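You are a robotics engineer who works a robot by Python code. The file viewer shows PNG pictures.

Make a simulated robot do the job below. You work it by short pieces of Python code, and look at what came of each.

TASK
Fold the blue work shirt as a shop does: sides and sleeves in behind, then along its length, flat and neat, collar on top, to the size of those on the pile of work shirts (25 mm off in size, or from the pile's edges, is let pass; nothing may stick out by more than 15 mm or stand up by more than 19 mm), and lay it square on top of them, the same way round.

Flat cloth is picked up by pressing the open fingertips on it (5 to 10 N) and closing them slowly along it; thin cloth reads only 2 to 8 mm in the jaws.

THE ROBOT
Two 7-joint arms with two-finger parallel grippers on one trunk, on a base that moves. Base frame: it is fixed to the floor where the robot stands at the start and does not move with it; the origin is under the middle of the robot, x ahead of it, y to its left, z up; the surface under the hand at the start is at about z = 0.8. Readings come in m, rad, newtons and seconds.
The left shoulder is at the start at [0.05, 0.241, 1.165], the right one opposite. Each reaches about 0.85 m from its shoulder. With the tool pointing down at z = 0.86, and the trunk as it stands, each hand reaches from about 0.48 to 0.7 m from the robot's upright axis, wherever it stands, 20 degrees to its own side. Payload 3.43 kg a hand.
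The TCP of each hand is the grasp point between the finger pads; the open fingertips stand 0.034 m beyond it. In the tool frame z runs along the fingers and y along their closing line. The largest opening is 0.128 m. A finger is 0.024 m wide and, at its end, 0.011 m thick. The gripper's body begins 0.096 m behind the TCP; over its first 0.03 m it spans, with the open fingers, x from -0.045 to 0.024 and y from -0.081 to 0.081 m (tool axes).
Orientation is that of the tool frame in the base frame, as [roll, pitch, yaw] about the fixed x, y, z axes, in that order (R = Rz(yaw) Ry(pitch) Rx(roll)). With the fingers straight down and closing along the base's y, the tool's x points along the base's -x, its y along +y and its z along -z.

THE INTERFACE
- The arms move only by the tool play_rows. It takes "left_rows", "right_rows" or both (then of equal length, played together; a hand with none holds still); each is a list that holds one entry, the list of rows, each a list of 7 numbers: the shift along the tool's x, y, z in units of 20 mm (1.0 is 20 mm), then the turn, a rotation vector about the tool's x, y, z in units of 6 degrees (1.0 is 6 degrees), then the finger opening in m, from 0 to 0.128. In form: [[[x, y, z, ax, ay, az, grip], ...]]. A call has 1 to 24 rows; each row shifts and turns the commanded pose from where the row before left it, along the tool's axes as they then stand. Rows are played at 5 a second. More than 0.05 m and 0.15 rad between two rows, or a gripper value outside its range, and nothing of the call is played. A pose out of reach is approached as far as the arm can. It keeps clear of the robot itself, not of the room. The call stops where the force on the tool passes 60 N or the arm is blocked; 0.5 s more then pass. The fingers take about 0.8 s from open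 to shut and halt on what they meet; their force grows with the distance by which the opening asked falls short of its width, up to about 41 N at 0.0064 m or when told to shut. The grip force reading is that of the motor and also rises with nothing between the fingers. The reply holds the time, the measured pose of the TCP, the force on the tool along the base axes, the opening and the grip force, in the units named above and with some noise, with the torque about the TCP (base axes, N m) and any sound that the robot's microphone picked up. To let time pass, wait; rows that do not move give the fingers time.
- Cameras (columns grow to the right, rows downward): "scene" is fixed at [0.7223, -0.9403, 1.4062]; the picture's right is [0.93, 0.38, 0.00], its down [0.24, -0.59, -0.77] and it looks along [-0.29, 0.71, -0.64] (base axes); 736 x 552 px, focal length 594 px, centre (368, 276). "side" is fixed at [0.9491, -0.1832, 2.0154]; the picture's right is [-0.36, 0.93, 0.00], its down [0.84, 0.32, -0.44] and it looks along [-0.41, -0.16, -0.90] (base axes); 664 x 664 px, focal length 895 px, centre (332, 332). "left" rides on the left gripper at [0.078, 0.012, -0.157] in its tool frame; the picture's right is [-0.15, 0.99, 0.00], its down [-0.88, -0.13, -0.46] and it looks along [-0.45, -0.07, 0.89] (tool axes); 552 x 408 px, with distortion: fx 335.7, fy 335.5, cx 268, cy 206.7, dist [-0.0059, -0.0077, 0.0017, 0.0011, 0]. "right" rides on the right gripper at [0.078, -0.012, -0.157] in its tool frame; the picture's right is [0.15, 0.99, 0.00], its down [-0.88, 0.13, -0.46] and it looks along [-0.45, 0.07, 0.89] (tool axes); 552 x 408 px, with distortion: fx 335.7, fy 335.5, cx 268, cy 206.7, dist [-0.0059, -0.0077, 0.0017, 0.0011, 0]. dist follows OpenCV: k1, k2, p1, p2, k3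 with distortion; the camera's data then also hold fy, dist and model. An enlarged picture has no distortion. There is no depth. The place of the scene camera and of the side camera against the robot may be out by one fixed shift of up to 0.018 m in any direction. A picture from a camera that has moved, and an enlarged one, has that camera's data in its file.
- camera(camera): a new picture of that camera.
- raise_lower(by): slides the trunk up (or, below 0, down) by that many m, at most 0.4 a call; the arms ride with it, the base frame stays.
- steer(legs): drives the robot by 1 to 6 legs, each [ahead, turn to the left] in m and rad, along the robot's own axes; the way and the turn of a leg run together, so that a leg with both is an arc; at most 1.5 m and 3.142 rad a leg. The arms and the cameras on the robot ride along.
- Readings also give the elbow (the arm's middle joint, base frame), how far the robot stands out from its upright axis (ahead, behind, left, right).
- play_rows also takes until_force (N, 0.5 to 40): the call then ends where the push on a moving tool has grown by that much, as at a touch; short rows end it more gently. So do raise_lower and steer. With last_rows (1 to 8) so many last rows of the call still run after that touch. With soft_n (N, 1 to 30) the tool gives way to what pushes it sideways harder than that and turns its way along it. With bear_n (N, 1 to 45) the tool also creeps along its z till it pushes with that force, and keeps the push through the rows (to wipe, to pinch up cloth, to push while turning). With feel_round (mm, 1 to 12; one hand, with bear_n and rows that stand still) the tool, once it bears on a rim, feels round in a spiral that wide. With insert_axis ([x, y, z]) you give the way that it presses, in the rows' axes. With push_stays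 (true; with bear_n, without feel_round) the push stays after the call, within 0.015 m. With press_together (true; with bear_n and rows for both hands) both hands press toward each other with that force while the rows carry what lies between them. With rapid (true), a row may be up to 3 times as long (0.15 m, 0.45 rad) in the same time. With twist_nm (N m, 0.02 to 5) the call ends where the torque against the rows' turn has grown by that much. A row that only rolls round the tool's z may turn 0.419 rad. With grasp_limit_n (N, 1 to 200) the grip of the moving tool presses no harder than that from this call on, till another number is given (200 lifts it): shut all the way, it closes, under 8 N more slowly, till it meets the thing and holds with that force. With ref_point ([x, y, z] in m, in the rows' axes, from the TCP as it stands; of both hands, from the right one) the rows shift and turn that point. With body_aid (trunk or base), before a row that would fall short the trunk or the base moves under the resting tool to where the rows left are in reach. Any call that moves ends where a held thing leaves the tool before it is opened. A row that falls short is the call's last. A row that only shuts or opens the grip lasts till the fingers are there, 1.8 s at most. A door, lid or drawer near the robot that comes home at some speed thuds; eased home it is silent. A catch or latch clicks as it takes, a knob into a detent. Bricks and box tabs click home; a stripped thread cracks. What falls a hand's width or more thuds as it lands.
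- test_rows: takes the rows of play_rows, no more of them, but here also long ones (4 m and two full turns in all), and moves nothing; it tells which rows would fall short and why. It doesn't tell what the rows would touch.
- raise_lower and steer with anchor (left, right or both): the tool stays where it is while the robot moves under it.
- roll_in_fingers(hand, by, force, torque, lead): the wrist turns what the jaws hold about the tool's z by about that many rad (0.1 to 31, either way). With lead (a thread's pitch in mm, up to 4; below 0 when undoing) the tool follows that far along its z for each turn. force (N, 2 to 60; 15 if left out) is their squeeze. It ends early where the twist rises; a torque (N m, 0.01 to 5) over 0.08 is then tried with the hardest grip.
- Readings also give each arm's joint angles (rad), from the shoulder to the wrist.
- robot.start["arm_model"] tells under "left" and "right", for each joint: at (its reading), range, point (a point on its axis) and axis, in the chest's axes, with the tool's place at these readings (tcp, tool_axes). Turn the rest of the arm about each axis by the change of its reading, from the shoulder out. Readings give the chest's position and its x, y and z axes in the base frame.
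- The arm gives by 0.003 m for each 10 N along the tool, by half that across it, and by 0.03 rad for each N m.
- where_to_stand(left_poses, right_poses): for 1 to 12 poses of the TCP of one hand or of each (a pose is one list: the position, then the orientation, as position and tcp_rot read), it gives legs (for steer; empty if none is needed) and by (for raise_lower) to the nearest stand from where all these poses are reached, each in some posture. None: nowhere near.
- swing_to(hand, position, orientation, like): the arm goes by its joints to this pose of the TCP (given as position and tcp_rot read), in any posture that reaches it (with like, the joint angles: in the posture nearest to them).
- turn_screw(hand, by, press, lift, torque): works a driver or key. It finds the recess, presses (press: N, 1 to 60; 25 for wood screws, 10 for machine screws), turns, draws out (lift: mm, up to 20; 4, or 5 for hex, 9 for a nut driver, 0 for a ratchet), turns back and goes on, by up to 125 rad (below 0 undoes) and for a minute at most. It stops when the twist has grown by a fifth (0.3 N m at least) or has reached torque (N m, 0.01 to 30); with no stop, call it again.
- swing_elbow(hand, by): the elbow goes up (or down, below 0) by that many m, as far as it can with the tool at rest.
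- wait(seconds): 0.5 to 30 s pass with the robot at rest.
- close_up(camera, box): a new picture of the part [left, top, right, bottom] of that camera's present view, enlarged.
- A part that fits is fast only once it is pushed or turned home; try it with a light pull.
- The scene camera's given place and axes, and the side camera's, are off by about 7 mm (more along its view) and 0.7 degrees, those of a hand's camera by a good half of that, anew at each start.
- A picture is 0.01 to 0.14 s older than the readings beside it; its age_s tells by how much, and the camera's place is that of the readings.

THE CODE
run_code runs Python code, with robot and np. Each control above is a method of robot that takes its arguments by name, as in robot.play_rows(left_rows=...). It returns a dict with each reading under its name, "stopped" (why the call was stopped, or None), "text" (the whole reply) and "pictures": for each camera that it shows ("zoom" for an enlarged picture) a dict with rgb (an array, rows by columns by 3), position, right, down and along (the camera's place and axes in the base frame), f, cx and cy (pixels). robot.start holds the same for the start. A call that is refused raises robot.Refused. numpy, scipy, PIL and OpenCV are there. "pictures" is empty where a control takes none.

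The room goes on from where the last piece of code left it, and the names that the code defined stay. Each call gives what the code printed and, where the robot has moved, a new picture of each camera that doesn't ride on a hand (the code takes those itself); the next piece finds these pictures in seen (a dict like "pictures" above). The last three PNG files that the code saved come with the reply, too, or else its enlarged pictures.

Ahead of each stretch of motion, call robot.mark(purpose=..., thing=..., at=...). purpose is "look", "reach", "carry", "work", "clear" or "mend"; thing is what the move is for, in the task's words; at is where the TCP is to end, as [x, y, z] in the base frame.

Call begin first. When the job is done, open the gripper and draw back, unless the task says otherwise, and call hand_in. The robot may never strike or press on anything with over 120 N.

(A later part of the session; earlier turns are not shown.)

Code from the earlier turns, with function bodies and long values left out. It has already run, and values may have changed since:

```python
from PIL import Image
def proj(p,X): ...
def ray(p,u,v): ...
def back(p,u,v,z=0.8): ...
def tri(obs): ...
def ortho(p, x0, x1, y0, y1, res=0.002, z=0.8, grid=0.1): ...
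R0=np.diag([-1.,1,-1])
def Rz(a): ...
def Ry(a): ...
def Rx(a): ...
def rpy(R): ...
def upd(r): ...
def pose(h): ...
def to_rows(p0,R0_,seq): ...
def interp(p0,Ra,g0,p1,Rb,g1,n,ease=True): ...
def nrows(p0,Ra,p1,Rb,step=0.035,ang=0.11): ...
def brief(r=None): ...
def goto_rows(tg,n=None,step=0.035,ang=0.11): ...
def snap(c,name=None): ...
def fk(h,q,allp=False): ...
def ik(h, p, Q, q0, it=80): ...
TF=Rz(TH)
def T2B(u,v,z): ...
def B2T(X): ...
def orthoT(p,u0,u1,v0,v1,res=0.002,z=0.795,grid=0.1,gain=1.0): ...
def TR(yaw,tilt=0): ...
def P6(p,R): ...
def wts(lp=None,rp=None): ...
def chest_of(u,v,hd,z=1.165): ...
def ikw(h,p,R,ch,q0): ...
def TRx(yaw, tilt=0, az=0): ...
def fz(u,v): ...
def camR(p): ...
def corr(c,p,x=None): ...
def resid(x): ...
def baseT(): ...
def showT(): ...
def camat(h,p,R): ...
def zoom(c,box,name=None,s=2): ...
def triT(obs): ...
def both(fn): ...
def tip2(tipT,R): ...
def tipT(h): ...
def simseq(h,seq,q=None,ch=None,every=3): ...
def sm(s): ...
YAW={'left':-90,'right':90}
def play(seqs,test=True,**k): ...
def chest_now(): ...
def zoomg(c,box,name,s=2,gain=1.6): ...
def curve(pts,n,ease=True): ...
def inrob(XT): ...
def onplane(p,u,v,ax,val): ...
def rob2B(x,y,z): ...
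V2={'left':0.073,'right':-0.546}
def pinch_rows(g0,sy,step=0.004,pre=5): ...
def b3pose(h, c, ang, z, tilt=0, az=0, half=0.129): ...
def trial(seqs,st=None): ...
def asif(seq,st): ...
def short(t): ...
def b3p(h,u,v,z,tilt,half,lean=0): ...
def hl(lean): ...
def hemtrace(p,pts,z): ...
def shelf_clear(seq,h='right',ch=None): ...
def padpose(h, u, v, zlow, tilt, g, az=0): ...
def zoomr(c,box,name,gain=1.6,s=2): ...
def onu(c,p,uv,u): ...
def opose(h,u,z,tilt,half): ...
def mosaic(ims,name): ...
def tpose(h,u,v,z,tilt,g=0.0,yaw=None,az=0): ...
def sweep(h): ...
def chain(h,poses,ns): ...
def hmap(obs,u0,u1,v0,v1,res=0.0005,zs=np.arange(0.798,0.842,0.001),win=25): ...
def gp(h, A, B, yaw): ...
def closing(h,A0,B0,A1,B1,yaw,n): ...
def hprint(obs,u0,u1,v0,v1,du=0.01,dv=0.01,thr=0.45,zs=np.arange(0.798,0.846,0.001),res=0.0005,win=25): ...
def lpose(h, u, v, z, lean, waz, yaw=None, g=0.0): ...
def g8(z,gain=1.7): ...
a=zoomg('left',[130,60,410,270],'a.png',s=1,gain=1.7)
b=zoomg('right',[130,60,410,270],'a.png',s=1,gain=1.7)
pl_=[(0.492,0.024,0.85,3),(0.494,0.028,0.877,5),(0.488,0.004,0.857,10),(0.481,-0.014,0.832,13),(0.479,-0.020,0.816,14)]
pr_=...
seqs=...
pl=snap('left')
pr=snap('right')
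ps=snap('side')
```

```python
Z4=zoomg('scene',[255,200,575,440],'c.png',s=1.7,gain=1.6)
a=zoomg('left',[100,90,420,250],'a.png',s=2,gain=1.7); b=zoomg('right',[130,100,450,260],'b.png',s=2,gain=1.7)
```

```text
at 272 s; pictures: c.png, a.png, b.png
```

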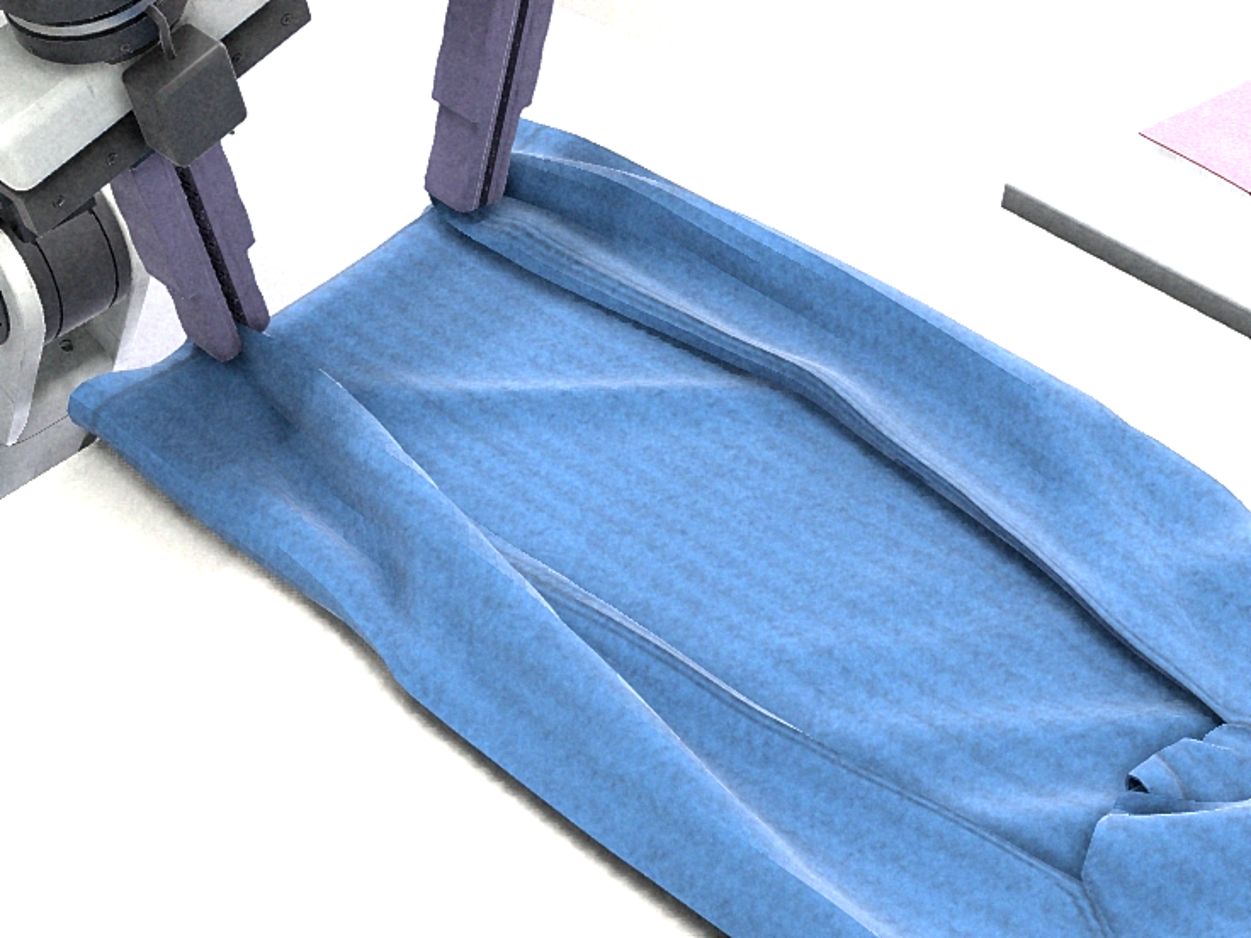

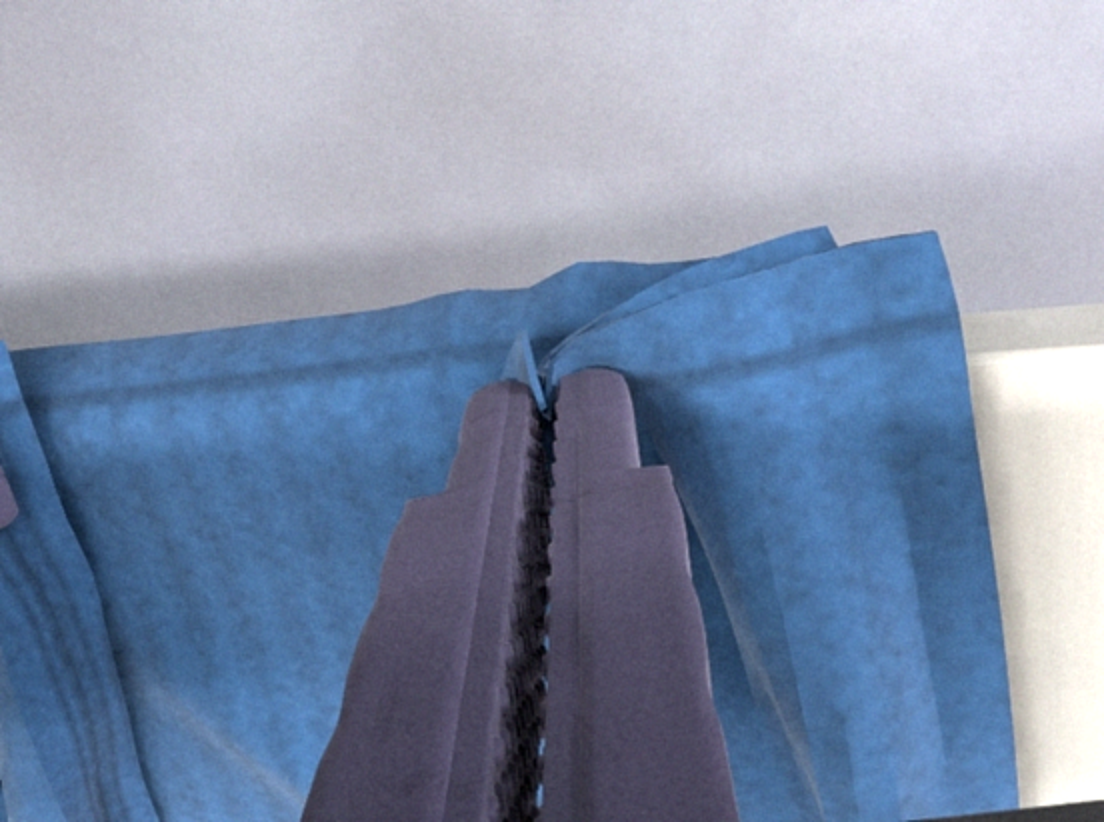

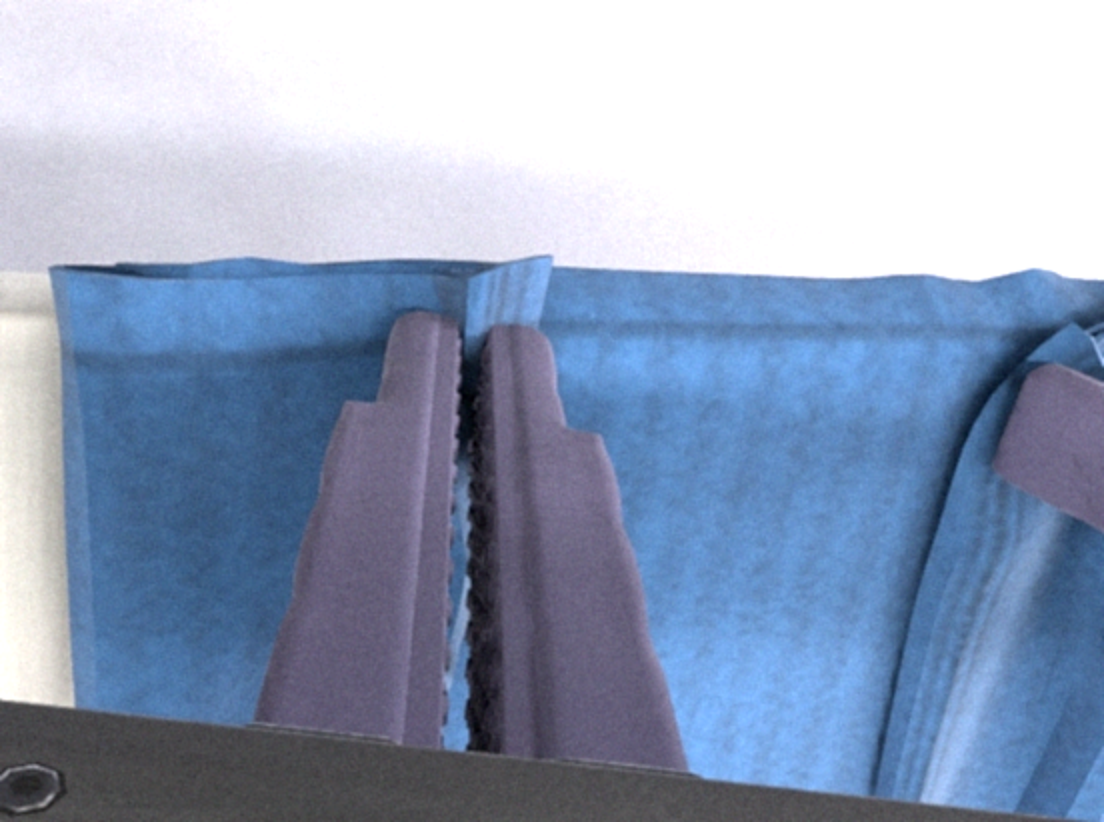

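```python
def upose(h,u,v,z,tilt,g,az=0):
    # pose given by the tip of the upper (far) finger's pad
    R=TF@Rz(az)@Ry(-tilt)@Rz(YAW[h])@R0
    upv=R[:,1]*(1 if h=='left' else -1)
    return TF@np.array([u,v,z])-upv*g/2-0.034*R[:,2],R,g
HV={'left':0.020,'right':-0.192}
seqs={}
for h in V2:
    sg=1 if h=='left' else -1
    p,R=pose(h); inw=TF@np.array([0,-sg,0])
    s=[(p+inw*0.004,R,0.02),(p+inw*0.007,R,0.022),(p+inw*0.008+[0,0,0.004],R,0.022)]
    up=lpose(h,0.478,(-0.018 if sg>0 else -0.15),0.868,13,90*sg,-8*sg,0.024)
    hov=upose(h,0.492,HV[h],0.85,45,0.05)
    s+=interp(*s[-1],*up,3)+interp(*up,*hov,15)
    seqs[h]=s
t=trial(seqs); print(short(t))
if t.startswith('every'):
    robot.mark(purpose='reach',thing='hem of the blue work shirt',at=seqs['left'][-1][0].tolist())
    r=play(seqs); showT()
    pl=snap('left'); pr=snap('right'); ps=snap('side')
    mosaic([g8(pl),g8(pr)],'b.png')
    Image.fromarray(orthoT(corr('side',ps),0.42,1.16,-0.32,0.16,0.0008,0.808,0.05,2.0)).save('a.png')
```

```text
every row is in reach
t 276.5 stopped None base (np.float64(-0.075), np.float64(-0.055), np.float64(0.3)) chest z 1.2245 out [0.58, 0.28, 0.4, 0.46]
  left [0.4508 0.0199 0.8564] z [ 0.7   0.   -0.71] y [0.71 0.   0.7 ] F [-0.6 -0.6  0.3] w 0.0506 gf 0.1 el [0.25 0.29 1.15] q [ 1.36  0.38 -1.99  1.8   0.4  -1.24  0.28]
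  right [ 0.4505 -0.1923  0.8564] z [ 0.7   0.   -0.71] y [-0.71  0.01 -0.7 ] F [ 0.7 -0.9  0.7] w 0.0493 gf 0.0 el [ 0.24 -0.44  1.18] q [ 1.45  0.57 -2.12  1.91  0.36 -1.14  0.34]
at 277 s; pictures: scene, side, b.png, a.png
```

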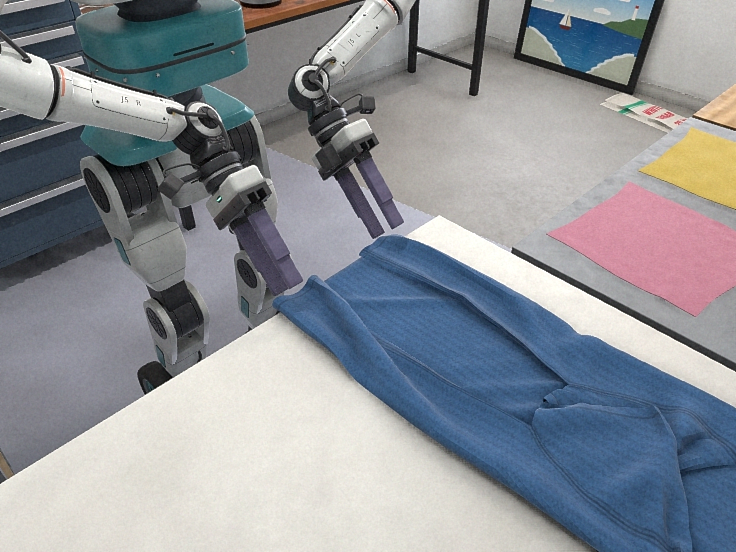

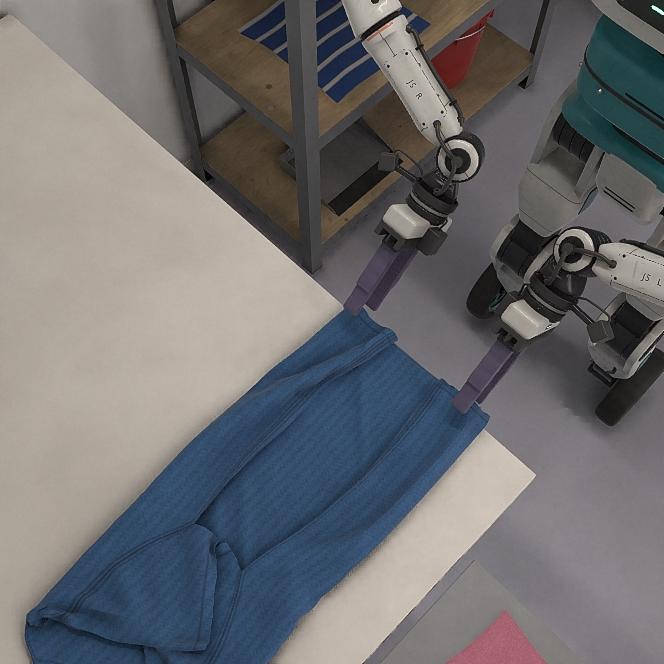

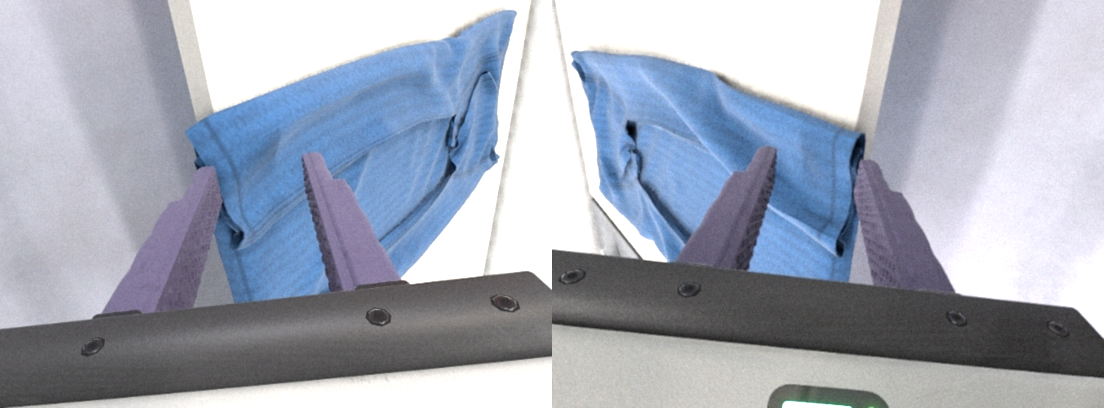

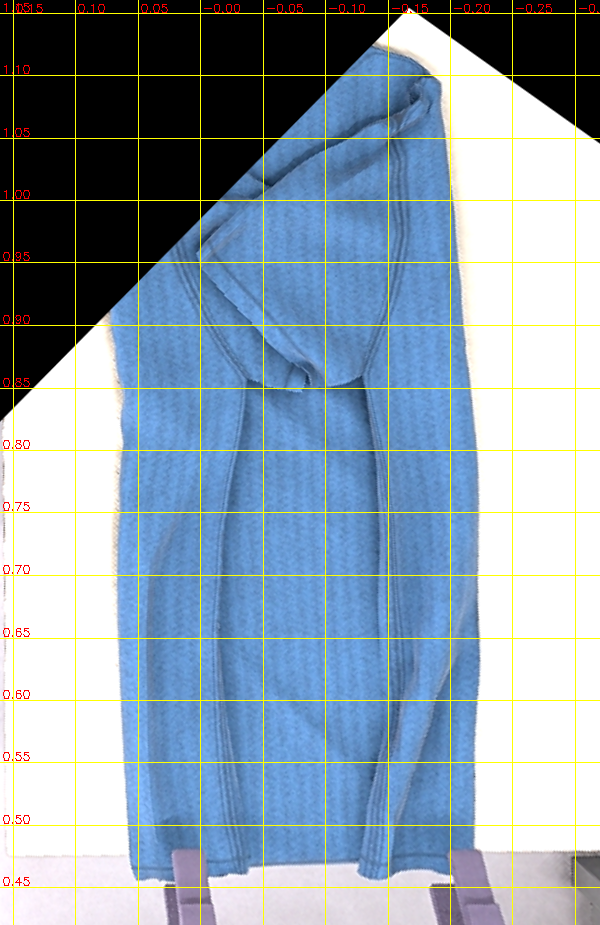

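```python
HV={'left':0.023,'right':-0.187}
seqs={}
for h in V2:
    sg=1 if h=='left' else -1; v=HV[h]
    pts=[(0.492,v,0.85),(0.480,v,0.836),(0.482,v,0.825),(0.493,v,0.819),(0.494,v,0.810),(0.494,v,0.8035)]
    s=[upose(h,u,vv,z,45,0.05) for u,vv,z in pts[1:]]
    s+=[s[-1]]+[upose(h,0.494-0.016*i/3,v+sg*0.001*i,0.8035,45,0.05) for i in(1,2,3)]
    seqs[h]=s
robot.mark(purpose='reach',thing='hem of the blue work shirt',at=seqs['left'][-1][0].tolist())
r=play(seqs); showT()
a=zoomg('left',[150,80,370,260],'a.png',s=1,gain=1.7); b=zoomg('right',[170,80,390,260],'a.png',s=1,gain=1.7)
mosaic([g8(a),g8(b)],'a.png')
```

```text
t 278.8 stopped None base (np.float64(-0.075), np.float64(-0.055), np.float64(0.3)) chest z 1.2252 out [0.57, 0.28, 0.4, 0.45]
  left [0.436  0.0263 0.8104] z [ 0.71  0.   -0.7 ] y [ 0.7  -0.    0.71] F [-0.1 -0.2  2.1] w 0.0509 gf 0.8 el [0.25 0.29 1.13] q [ 1.26  0.37 -2.05  1.74  0.27 -1.22  0.35]
  right [ 0.4362 -0.1901  0.8102] z [ 0.71  0.01 -0.7 ] y [-0.7  -0.   -0.71] F [0.4 0.1 2.3] w 0.0497 gf 1.1 el [ 0.24 -0.43  1.15] q [ 1.34  0.53 -2.16  1.84  0.21 -1.13  0.42]
at 279 s; pictures: scene, side, a.png
```

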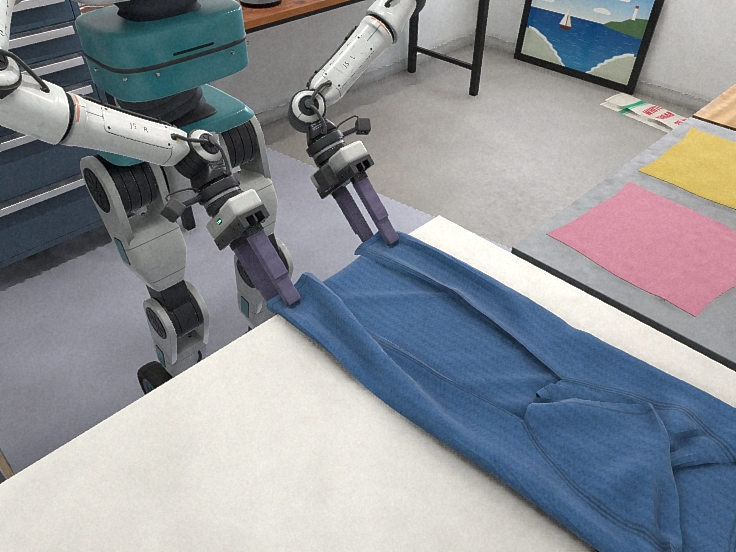

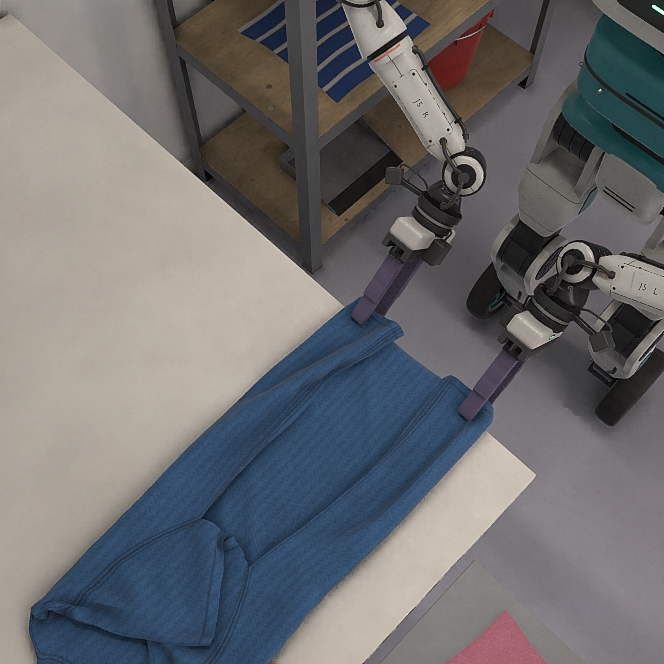

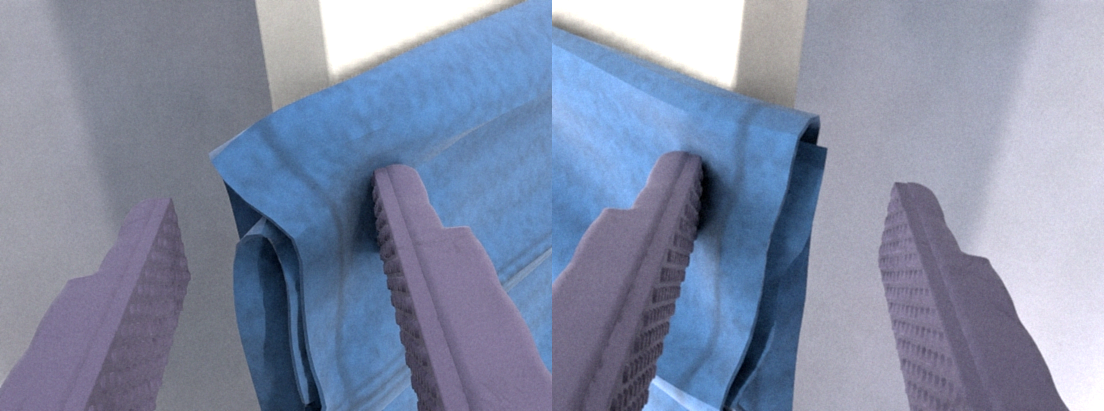

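```python
HV={'left':0.026,'right':-0.190}
seqs={}
for h in V2:
    v=HV[h]
    s=[upose(h,u,v,z,45,g) for u,z,g in[(0.476,0.806,0.044),(0.474,0.8085,0.034),(0.4735,0.809,0.024),(0.4735,0.809,0.014)]]
    p,R,_=upose(h,0.4735,v,0.809,45,0.005); s+=[(p,R,0.0)]*3
    seqs[h]=s
r=play(seqs); showT()
a=zoomg('left',[150,80,370,260],'a.png',s=1,gain=1.7); b=zoomg('right',[170,80,390,260],'a.png',s=1,gain=1.7)
mosaic([g8(a),g8(b)],'a.png')
```

```text
t 281.4 stopped None base (np.float64(-0.075), np.float64(-0.055), np.float64(0.3)) chest z 1.2251 out [0.56, 0.28, 0.41, 0.45]
  left [0.4479 0.0258 0.8307] z [ 0.7  -0.   -0.71] y [0.71 0.   0.7 ] F [-4.1  0.6  0.5] w 0.0052 gf 5.3 el [0.25 0.29 1.14] q [ 1.3   0.38 -2.01  1.76  0.34 -1.21  0.3 ]
  right [ 0.4479 -0.1894  0.8308] z [ 0.7  -0.   -0.71] y [-0.71  0.   -0.7 ] F [-0.4 -0.4  2.1] w 0.0032 gf 40.9 el [ 0.24 -0.44  1.17] q [ 1.39  0.53 -2.13  1.85  0.3  -1.13  0.36]
at 281 s; pictures: scene, side, a.png
```

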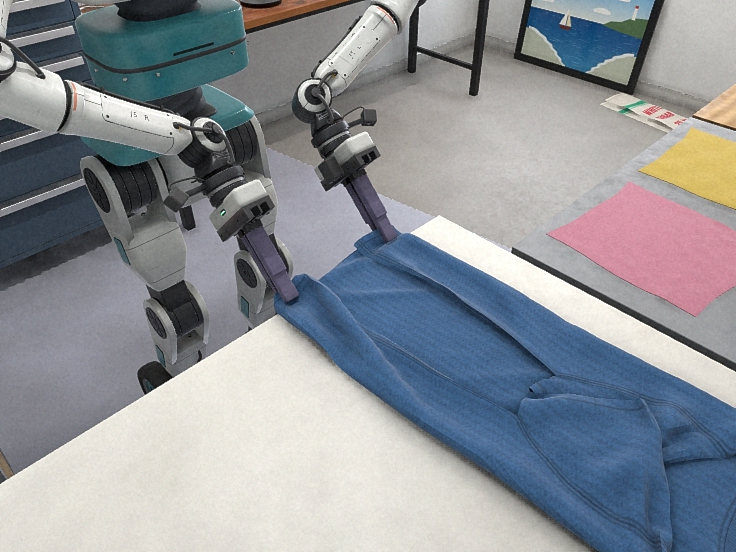

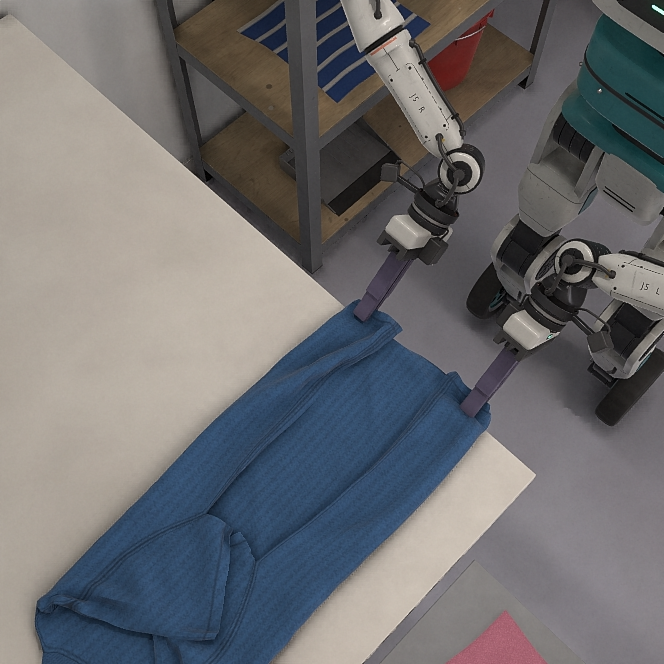

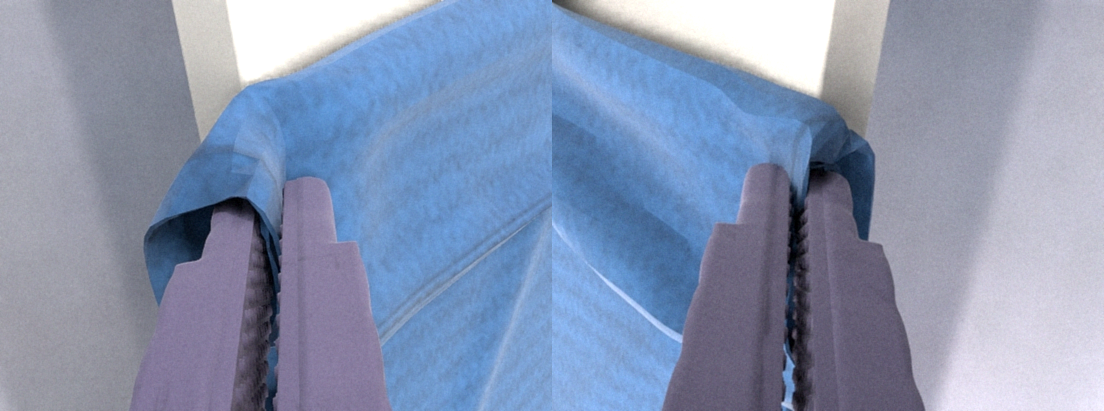

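```python
a=zoomg('left',[180,100,330,240],'a.png',s=1.8,gain=2.0); b=zoomg('right',[200,100,350,240],'b.png',s=1.8,gain=2.0)
Z=zoomg('side',[330,280,510,440],'c.png',s=1.6,gain=2.2)
```

```text
at 281 s; pictures: a.png, b.png, c.png
```

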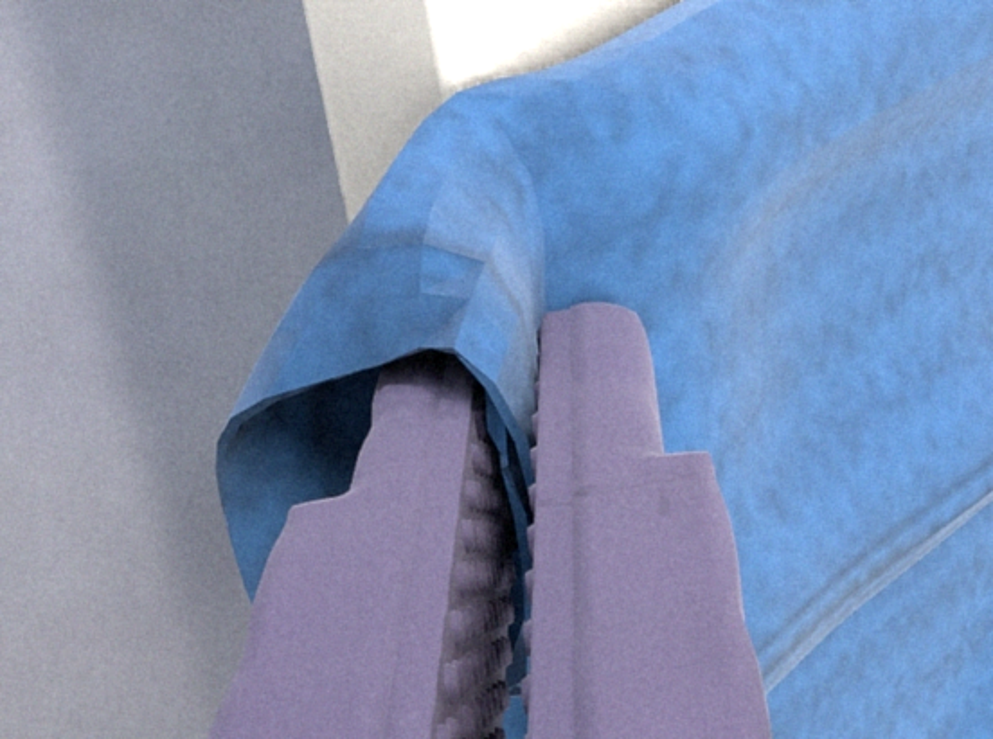

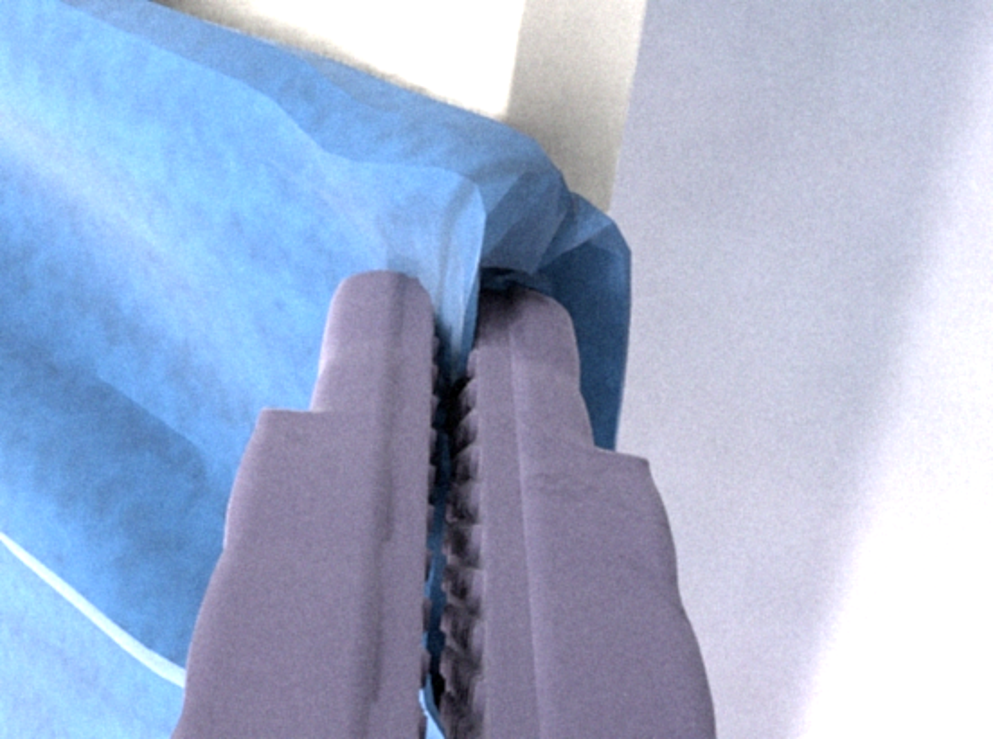

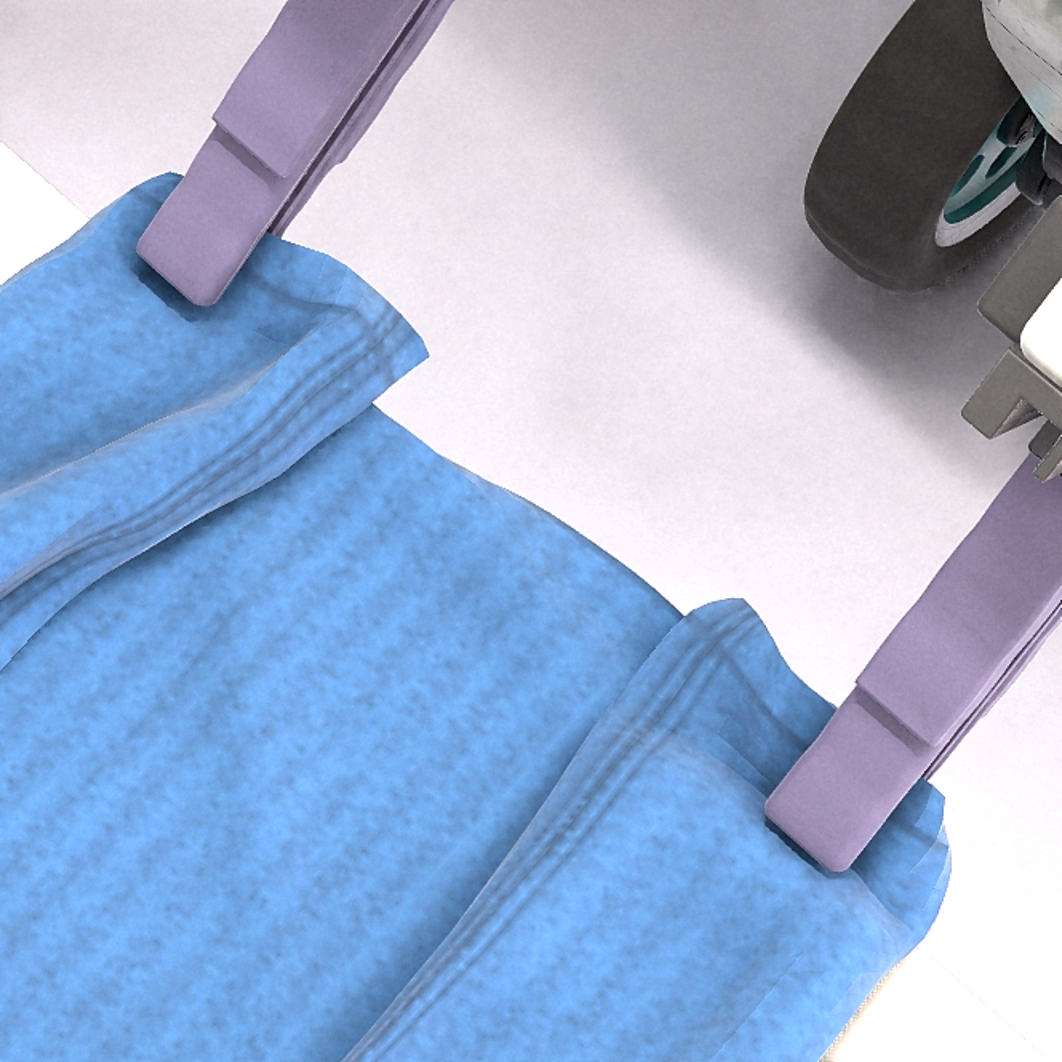

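```python
seqs={}
for h in V2:
    v=HV[h]; p,R=pose(h)
    s=[(p,R,0.014),(p,R,0.016)]
    b=(p-0.042*R[:,2]+TF@np.array([-0.008,0,-0.012]),R,0.018)
    s+=interp(*s[-1],*b,4)+interp(*b,*padpose(h,0.420,v,0.752,80,0.078),8)
    seqs[h]=s
full={h:seqs[h]+interp(*seqs[h][-1],*padpose(h,0.467,HV[h],0.752,80,0.078),3)+interp(*padpose(h,0.467,HV[h],0.752,80,0.078),*padpose(h,0.467,HV[h],0.803,80,0.005),4) for h in V2}
t=trial(full); print(short(t))
if t.startswith('every'):
    robot.mark(purpose='mend',thing='hem of the blue work shirt',at=full['left'][-1][0].tolist())
    r=play(seqs); showT()
    ZA=zoomg('left',[130,60,390,280],'a.png',s=1,gain=1.7); ZB=zoomg('right',[150,60,410,280],'a.png',s=1,gain=1.7)
    mosaic([g8(ZA),g8(ZB)],'a.png')
```

```text
every row is in reach
t 289.5 stopped None base (np.float64(-0.075), np.float64(-0.055), np.float64(0.3)) chest z 1.2249 out [0.52, 0.28, 0.38, 0.44]
  left [0.3936 0.0259 0.7965] z [ 0.99  0.   -0.17] y [ 0.17 -0.    0.99] F [-3.8  3.1  1.3] w 0.0778 gf 0.0 el [0.19 0.26 1.02] q [ 0.88  0.28 -2.16  1.56 -0.58 -1.63  0.65]
  right [ 0.3929 -0.1901  0.7961] z [ 0.99  0.   -0.17] y [-0.17 -0.   -0.99] F [ 0.4 -0.1  1.1] w 0.0783 gf 0.0 el [ 0.19 -0.41  1.04] q [ 0.88  0.46 -2.17  1.65 -0.67 -1.59  0.69]
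at 290 s; pictures: scene, side, a.png
```

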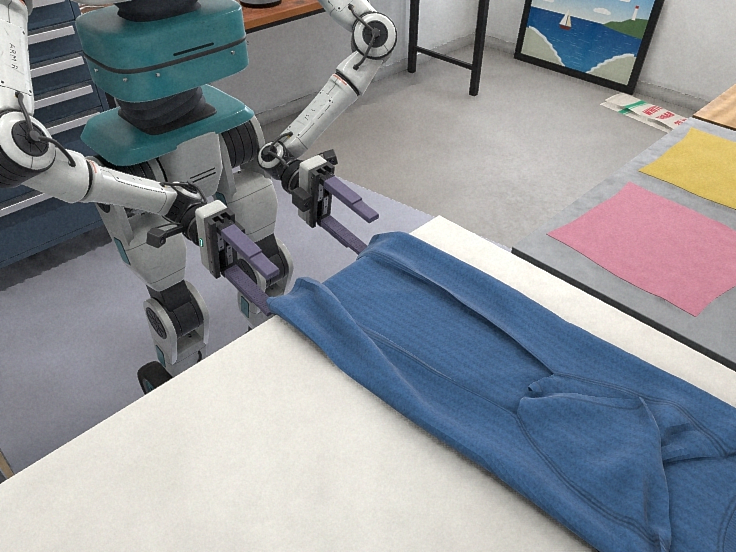

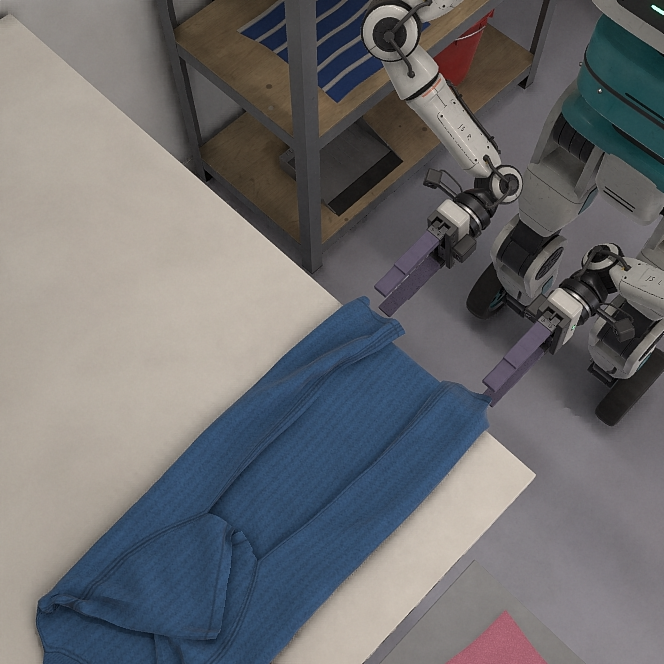

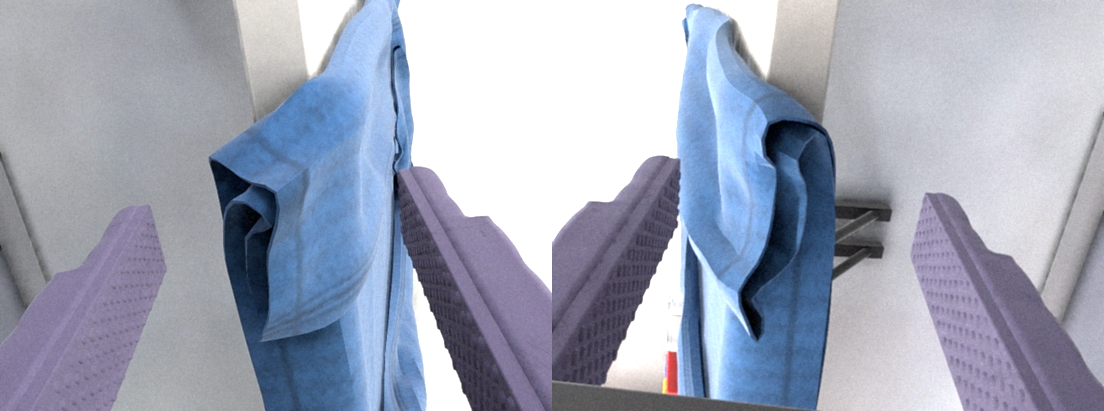

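```python
UE={'left':0.4685,'right':0.470}
seqs={}
for h in V2:
    v=HV[h]
    a=padpose(h,UE[h],v,0.752,80,0.078)
    s=chain(h,[a],[4])+[padpose(h,UE[h],v,z,80,g) for z,g in[(0.760,0.069),(0.769,0.059),(0.778,0.049),(0.786,0.040)]]
    seqs[h]=s
r=play(seqs); showT()
ZA=zoomg('left',[150,80,370,260],'a.png',s=1,gain=1.8); ZB=zoomg('right',[170,80,390,260],'a.png',s=1,gain=1.8)
mosaic([g8(ZA),g8(ZB)],'a.png')
```

```text
t 291.8 stopped None base (np.float64(-0.075), np.float64(-0.055), np.float64(0.3)) chest z 1.225 out [0.56, 0.28, 0.38, 0.44]
  left [0.4388 0.026  0.811 ] z [ 0.98 -0.01 -0.17] y [ 0.17 -0.    0.98] F [-3.6  1.9 -2.9] w 0.0398 gf 0.0 el [0.21 0.26 1.04] q [ 0.96  0.28 -2.12  1.51 -0.53 -1.52  0.64]
  right [ 0.4403 -0.1903  0.8111] z [ 0.98  0.   -0.17] y [-0.17 -0.   -0.98] F [0.9 0.3 1.9] w 0.0403 gf 0.0 el [ 0.2  -0.41  1.05] q [ 0.96  0.46 -2.13  1.6  -0.61 -1.48  0.68]
at 292 s; pictures: scene, side, a.png
```

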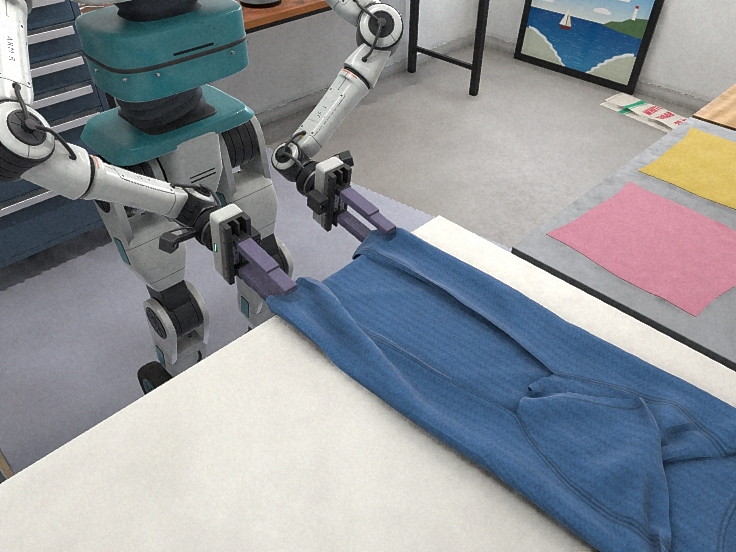

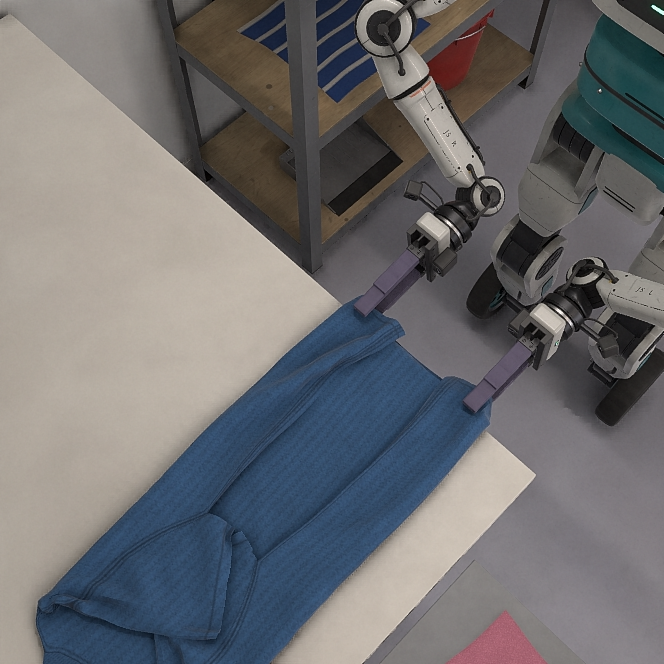

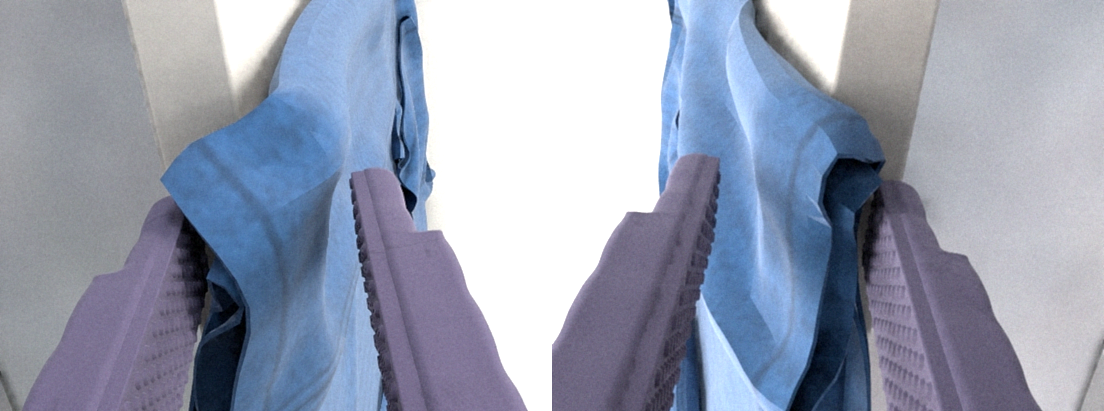

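```python
seqs={}
for h in V2:
    v=HV[h]
    s=[padpose(h,UE[h]-du,v,z,80,g) for du,z,g in[(0.002,0.792,0.032),(0.005,0.797,0.024),(0.007,0.801,0.016)]]
    p,R,_=padpose(h,UE[h]-0.007,v,0.803,80,0.005); s+=[(p,R,0.0)]*3
    seqs[h]=s
r=play(seqs); showT()
ZA=zoomg('left',[180,100,330,240],'a.png',s=1,gain=1.9); ZB=zoomg('right',[200,100,350,240],'a.png',s=1,gain=1.9)
mosaic([g8(ZA,1.9),g8(ZB,1.9)],'a.png')
```

```text
t 293.0 stopped None base (np.float64(-0.075), np.float64(-0.055), np.float64(0.3)) chest z 1.225 out [0.55, 0.28, 0.38, 0.44]
  left [0.4285 0.0262 0.8115] z [ 0.98  0.   -0.17] y [ 0.17 -0.    0.98] F [-2.5  1.1  0.8] w 0.0067 gf 4.5 el [0.21 0.26 1.04] q [ 0.94  0.29 -2.12  1.54 -0.54 -1.55  0.63]
  right [ 0.4306 -0.1898  0.8121] z [ 0.98 -0.01 -0.17] y [-0.17  0.   -0.98] F [ 1.5 -0.1  2. ] w 0.0076 gf 5.4 el [ 0.2  -0.42  1.05] q [ 0.95  0.46 -2.12  1.63 -0.61 -1.51  0.67]
at 293 s; pictures: scene, side, a.png
```

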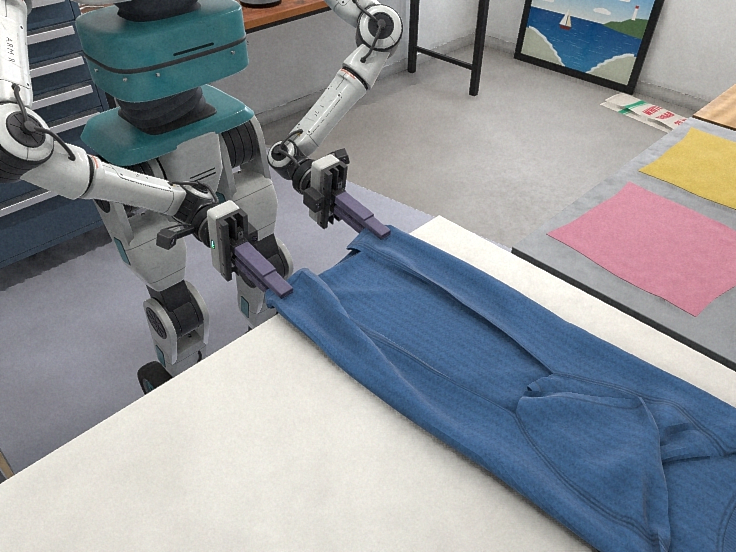

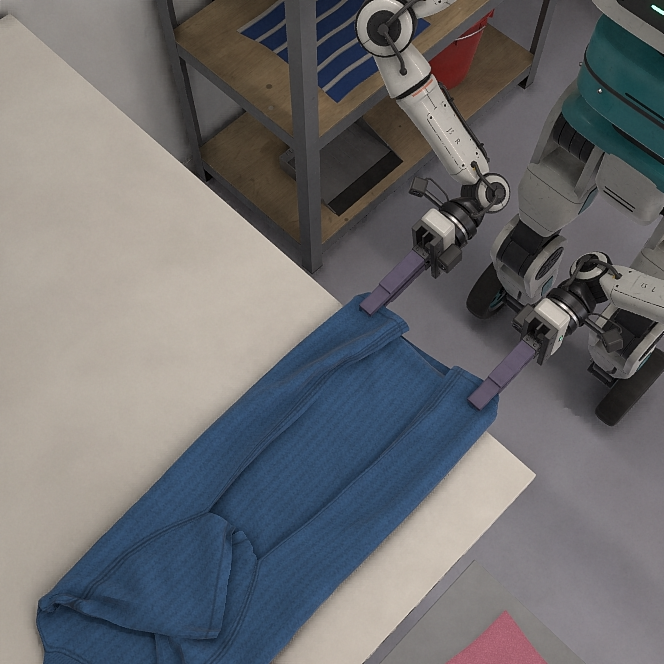

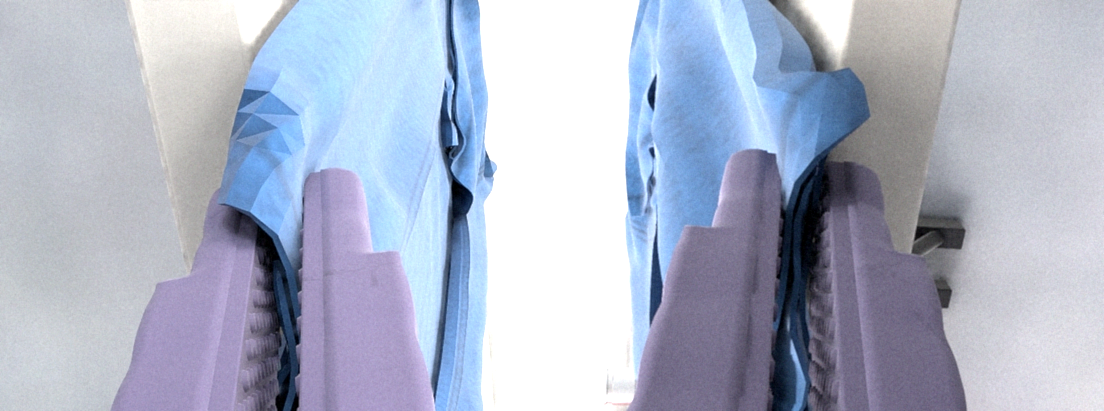

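```python
VH=-0.082; HALF=0.108
def hp(h,u,z,tilt,vc=None,half=None,sk=0.0):
    sg=1 if h=='left' else -1; vc=VH if vc is None else vc; half=HALF if half is None else half
    a=np.radians(sk)
    return tpose(h,u-sg*half*np.sin(a),vc+sg*half*np.cos(a),z,tilt,0.0,YAW[h]+sk,sk)
pts=[(0.462,0.806,80),(0.44,0.825,77),(0.40,0.875,67),(0.365,0.945,52),(0.358,0.975,46)]
seqs={h:[hp(h,u,z,t) for u,z,t in curve(pts,14)] for h in V2}
t=trial(seqs); print(short(t)); print(shelf_clear(seqs['right']))
if t.startswith('every'):
    robot.mark(purpose='work',thing='hem of the blue work shirt',at=seqs['left'][-1][0].tolist())
    r=play(seqs); showT()
    ps=snap('side'); pl=snap('left'); pr=snap('right'); mosaic([g8(pl),g8(pr)],'b.png')
    Image.fromarray(orthoT(corr('side',ps),0.36,1.10,-0.32,0.16,0.0008,0.808,0.05,2.0)).save('a.png')
```

```text
every row is in reach
(np.float64(0.152), array([ 0.21, -0.48,  1.18]))
t 296.5 stopped None base (np.float64(-0.075), np.float64(-0.055), np.float64(0.3)) chest z 1.2247 out [0.45, 0.28, 0.42, 0.5]
  left [0.3332 0.0262 0.9988] z [ 0.72  0.   -0.7 ] y [0.7  0.   0.72] F [-2.4  4.3  0.4] w 0.0047 gf 41.5 el [0.24 0.32 1.14] q [ 1.26  0.48 -1.57  2.39  0.48 -1.87  0.15]
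  right [ 0.3344 -0.19    0.9979] z [ 0.72  0.   -0.7 ] y [-0.7  -0.   -0.72] F [ 0.1 -0.1  0.8] w 0.0074 gf 4.3 el [ 0.21 -0.49  1.18] q [ 1.37  0.74 -1.68  2.51  0.5  -1.7   0.17]
at 297 s; pictures: scene, side, b.png, a.png
```

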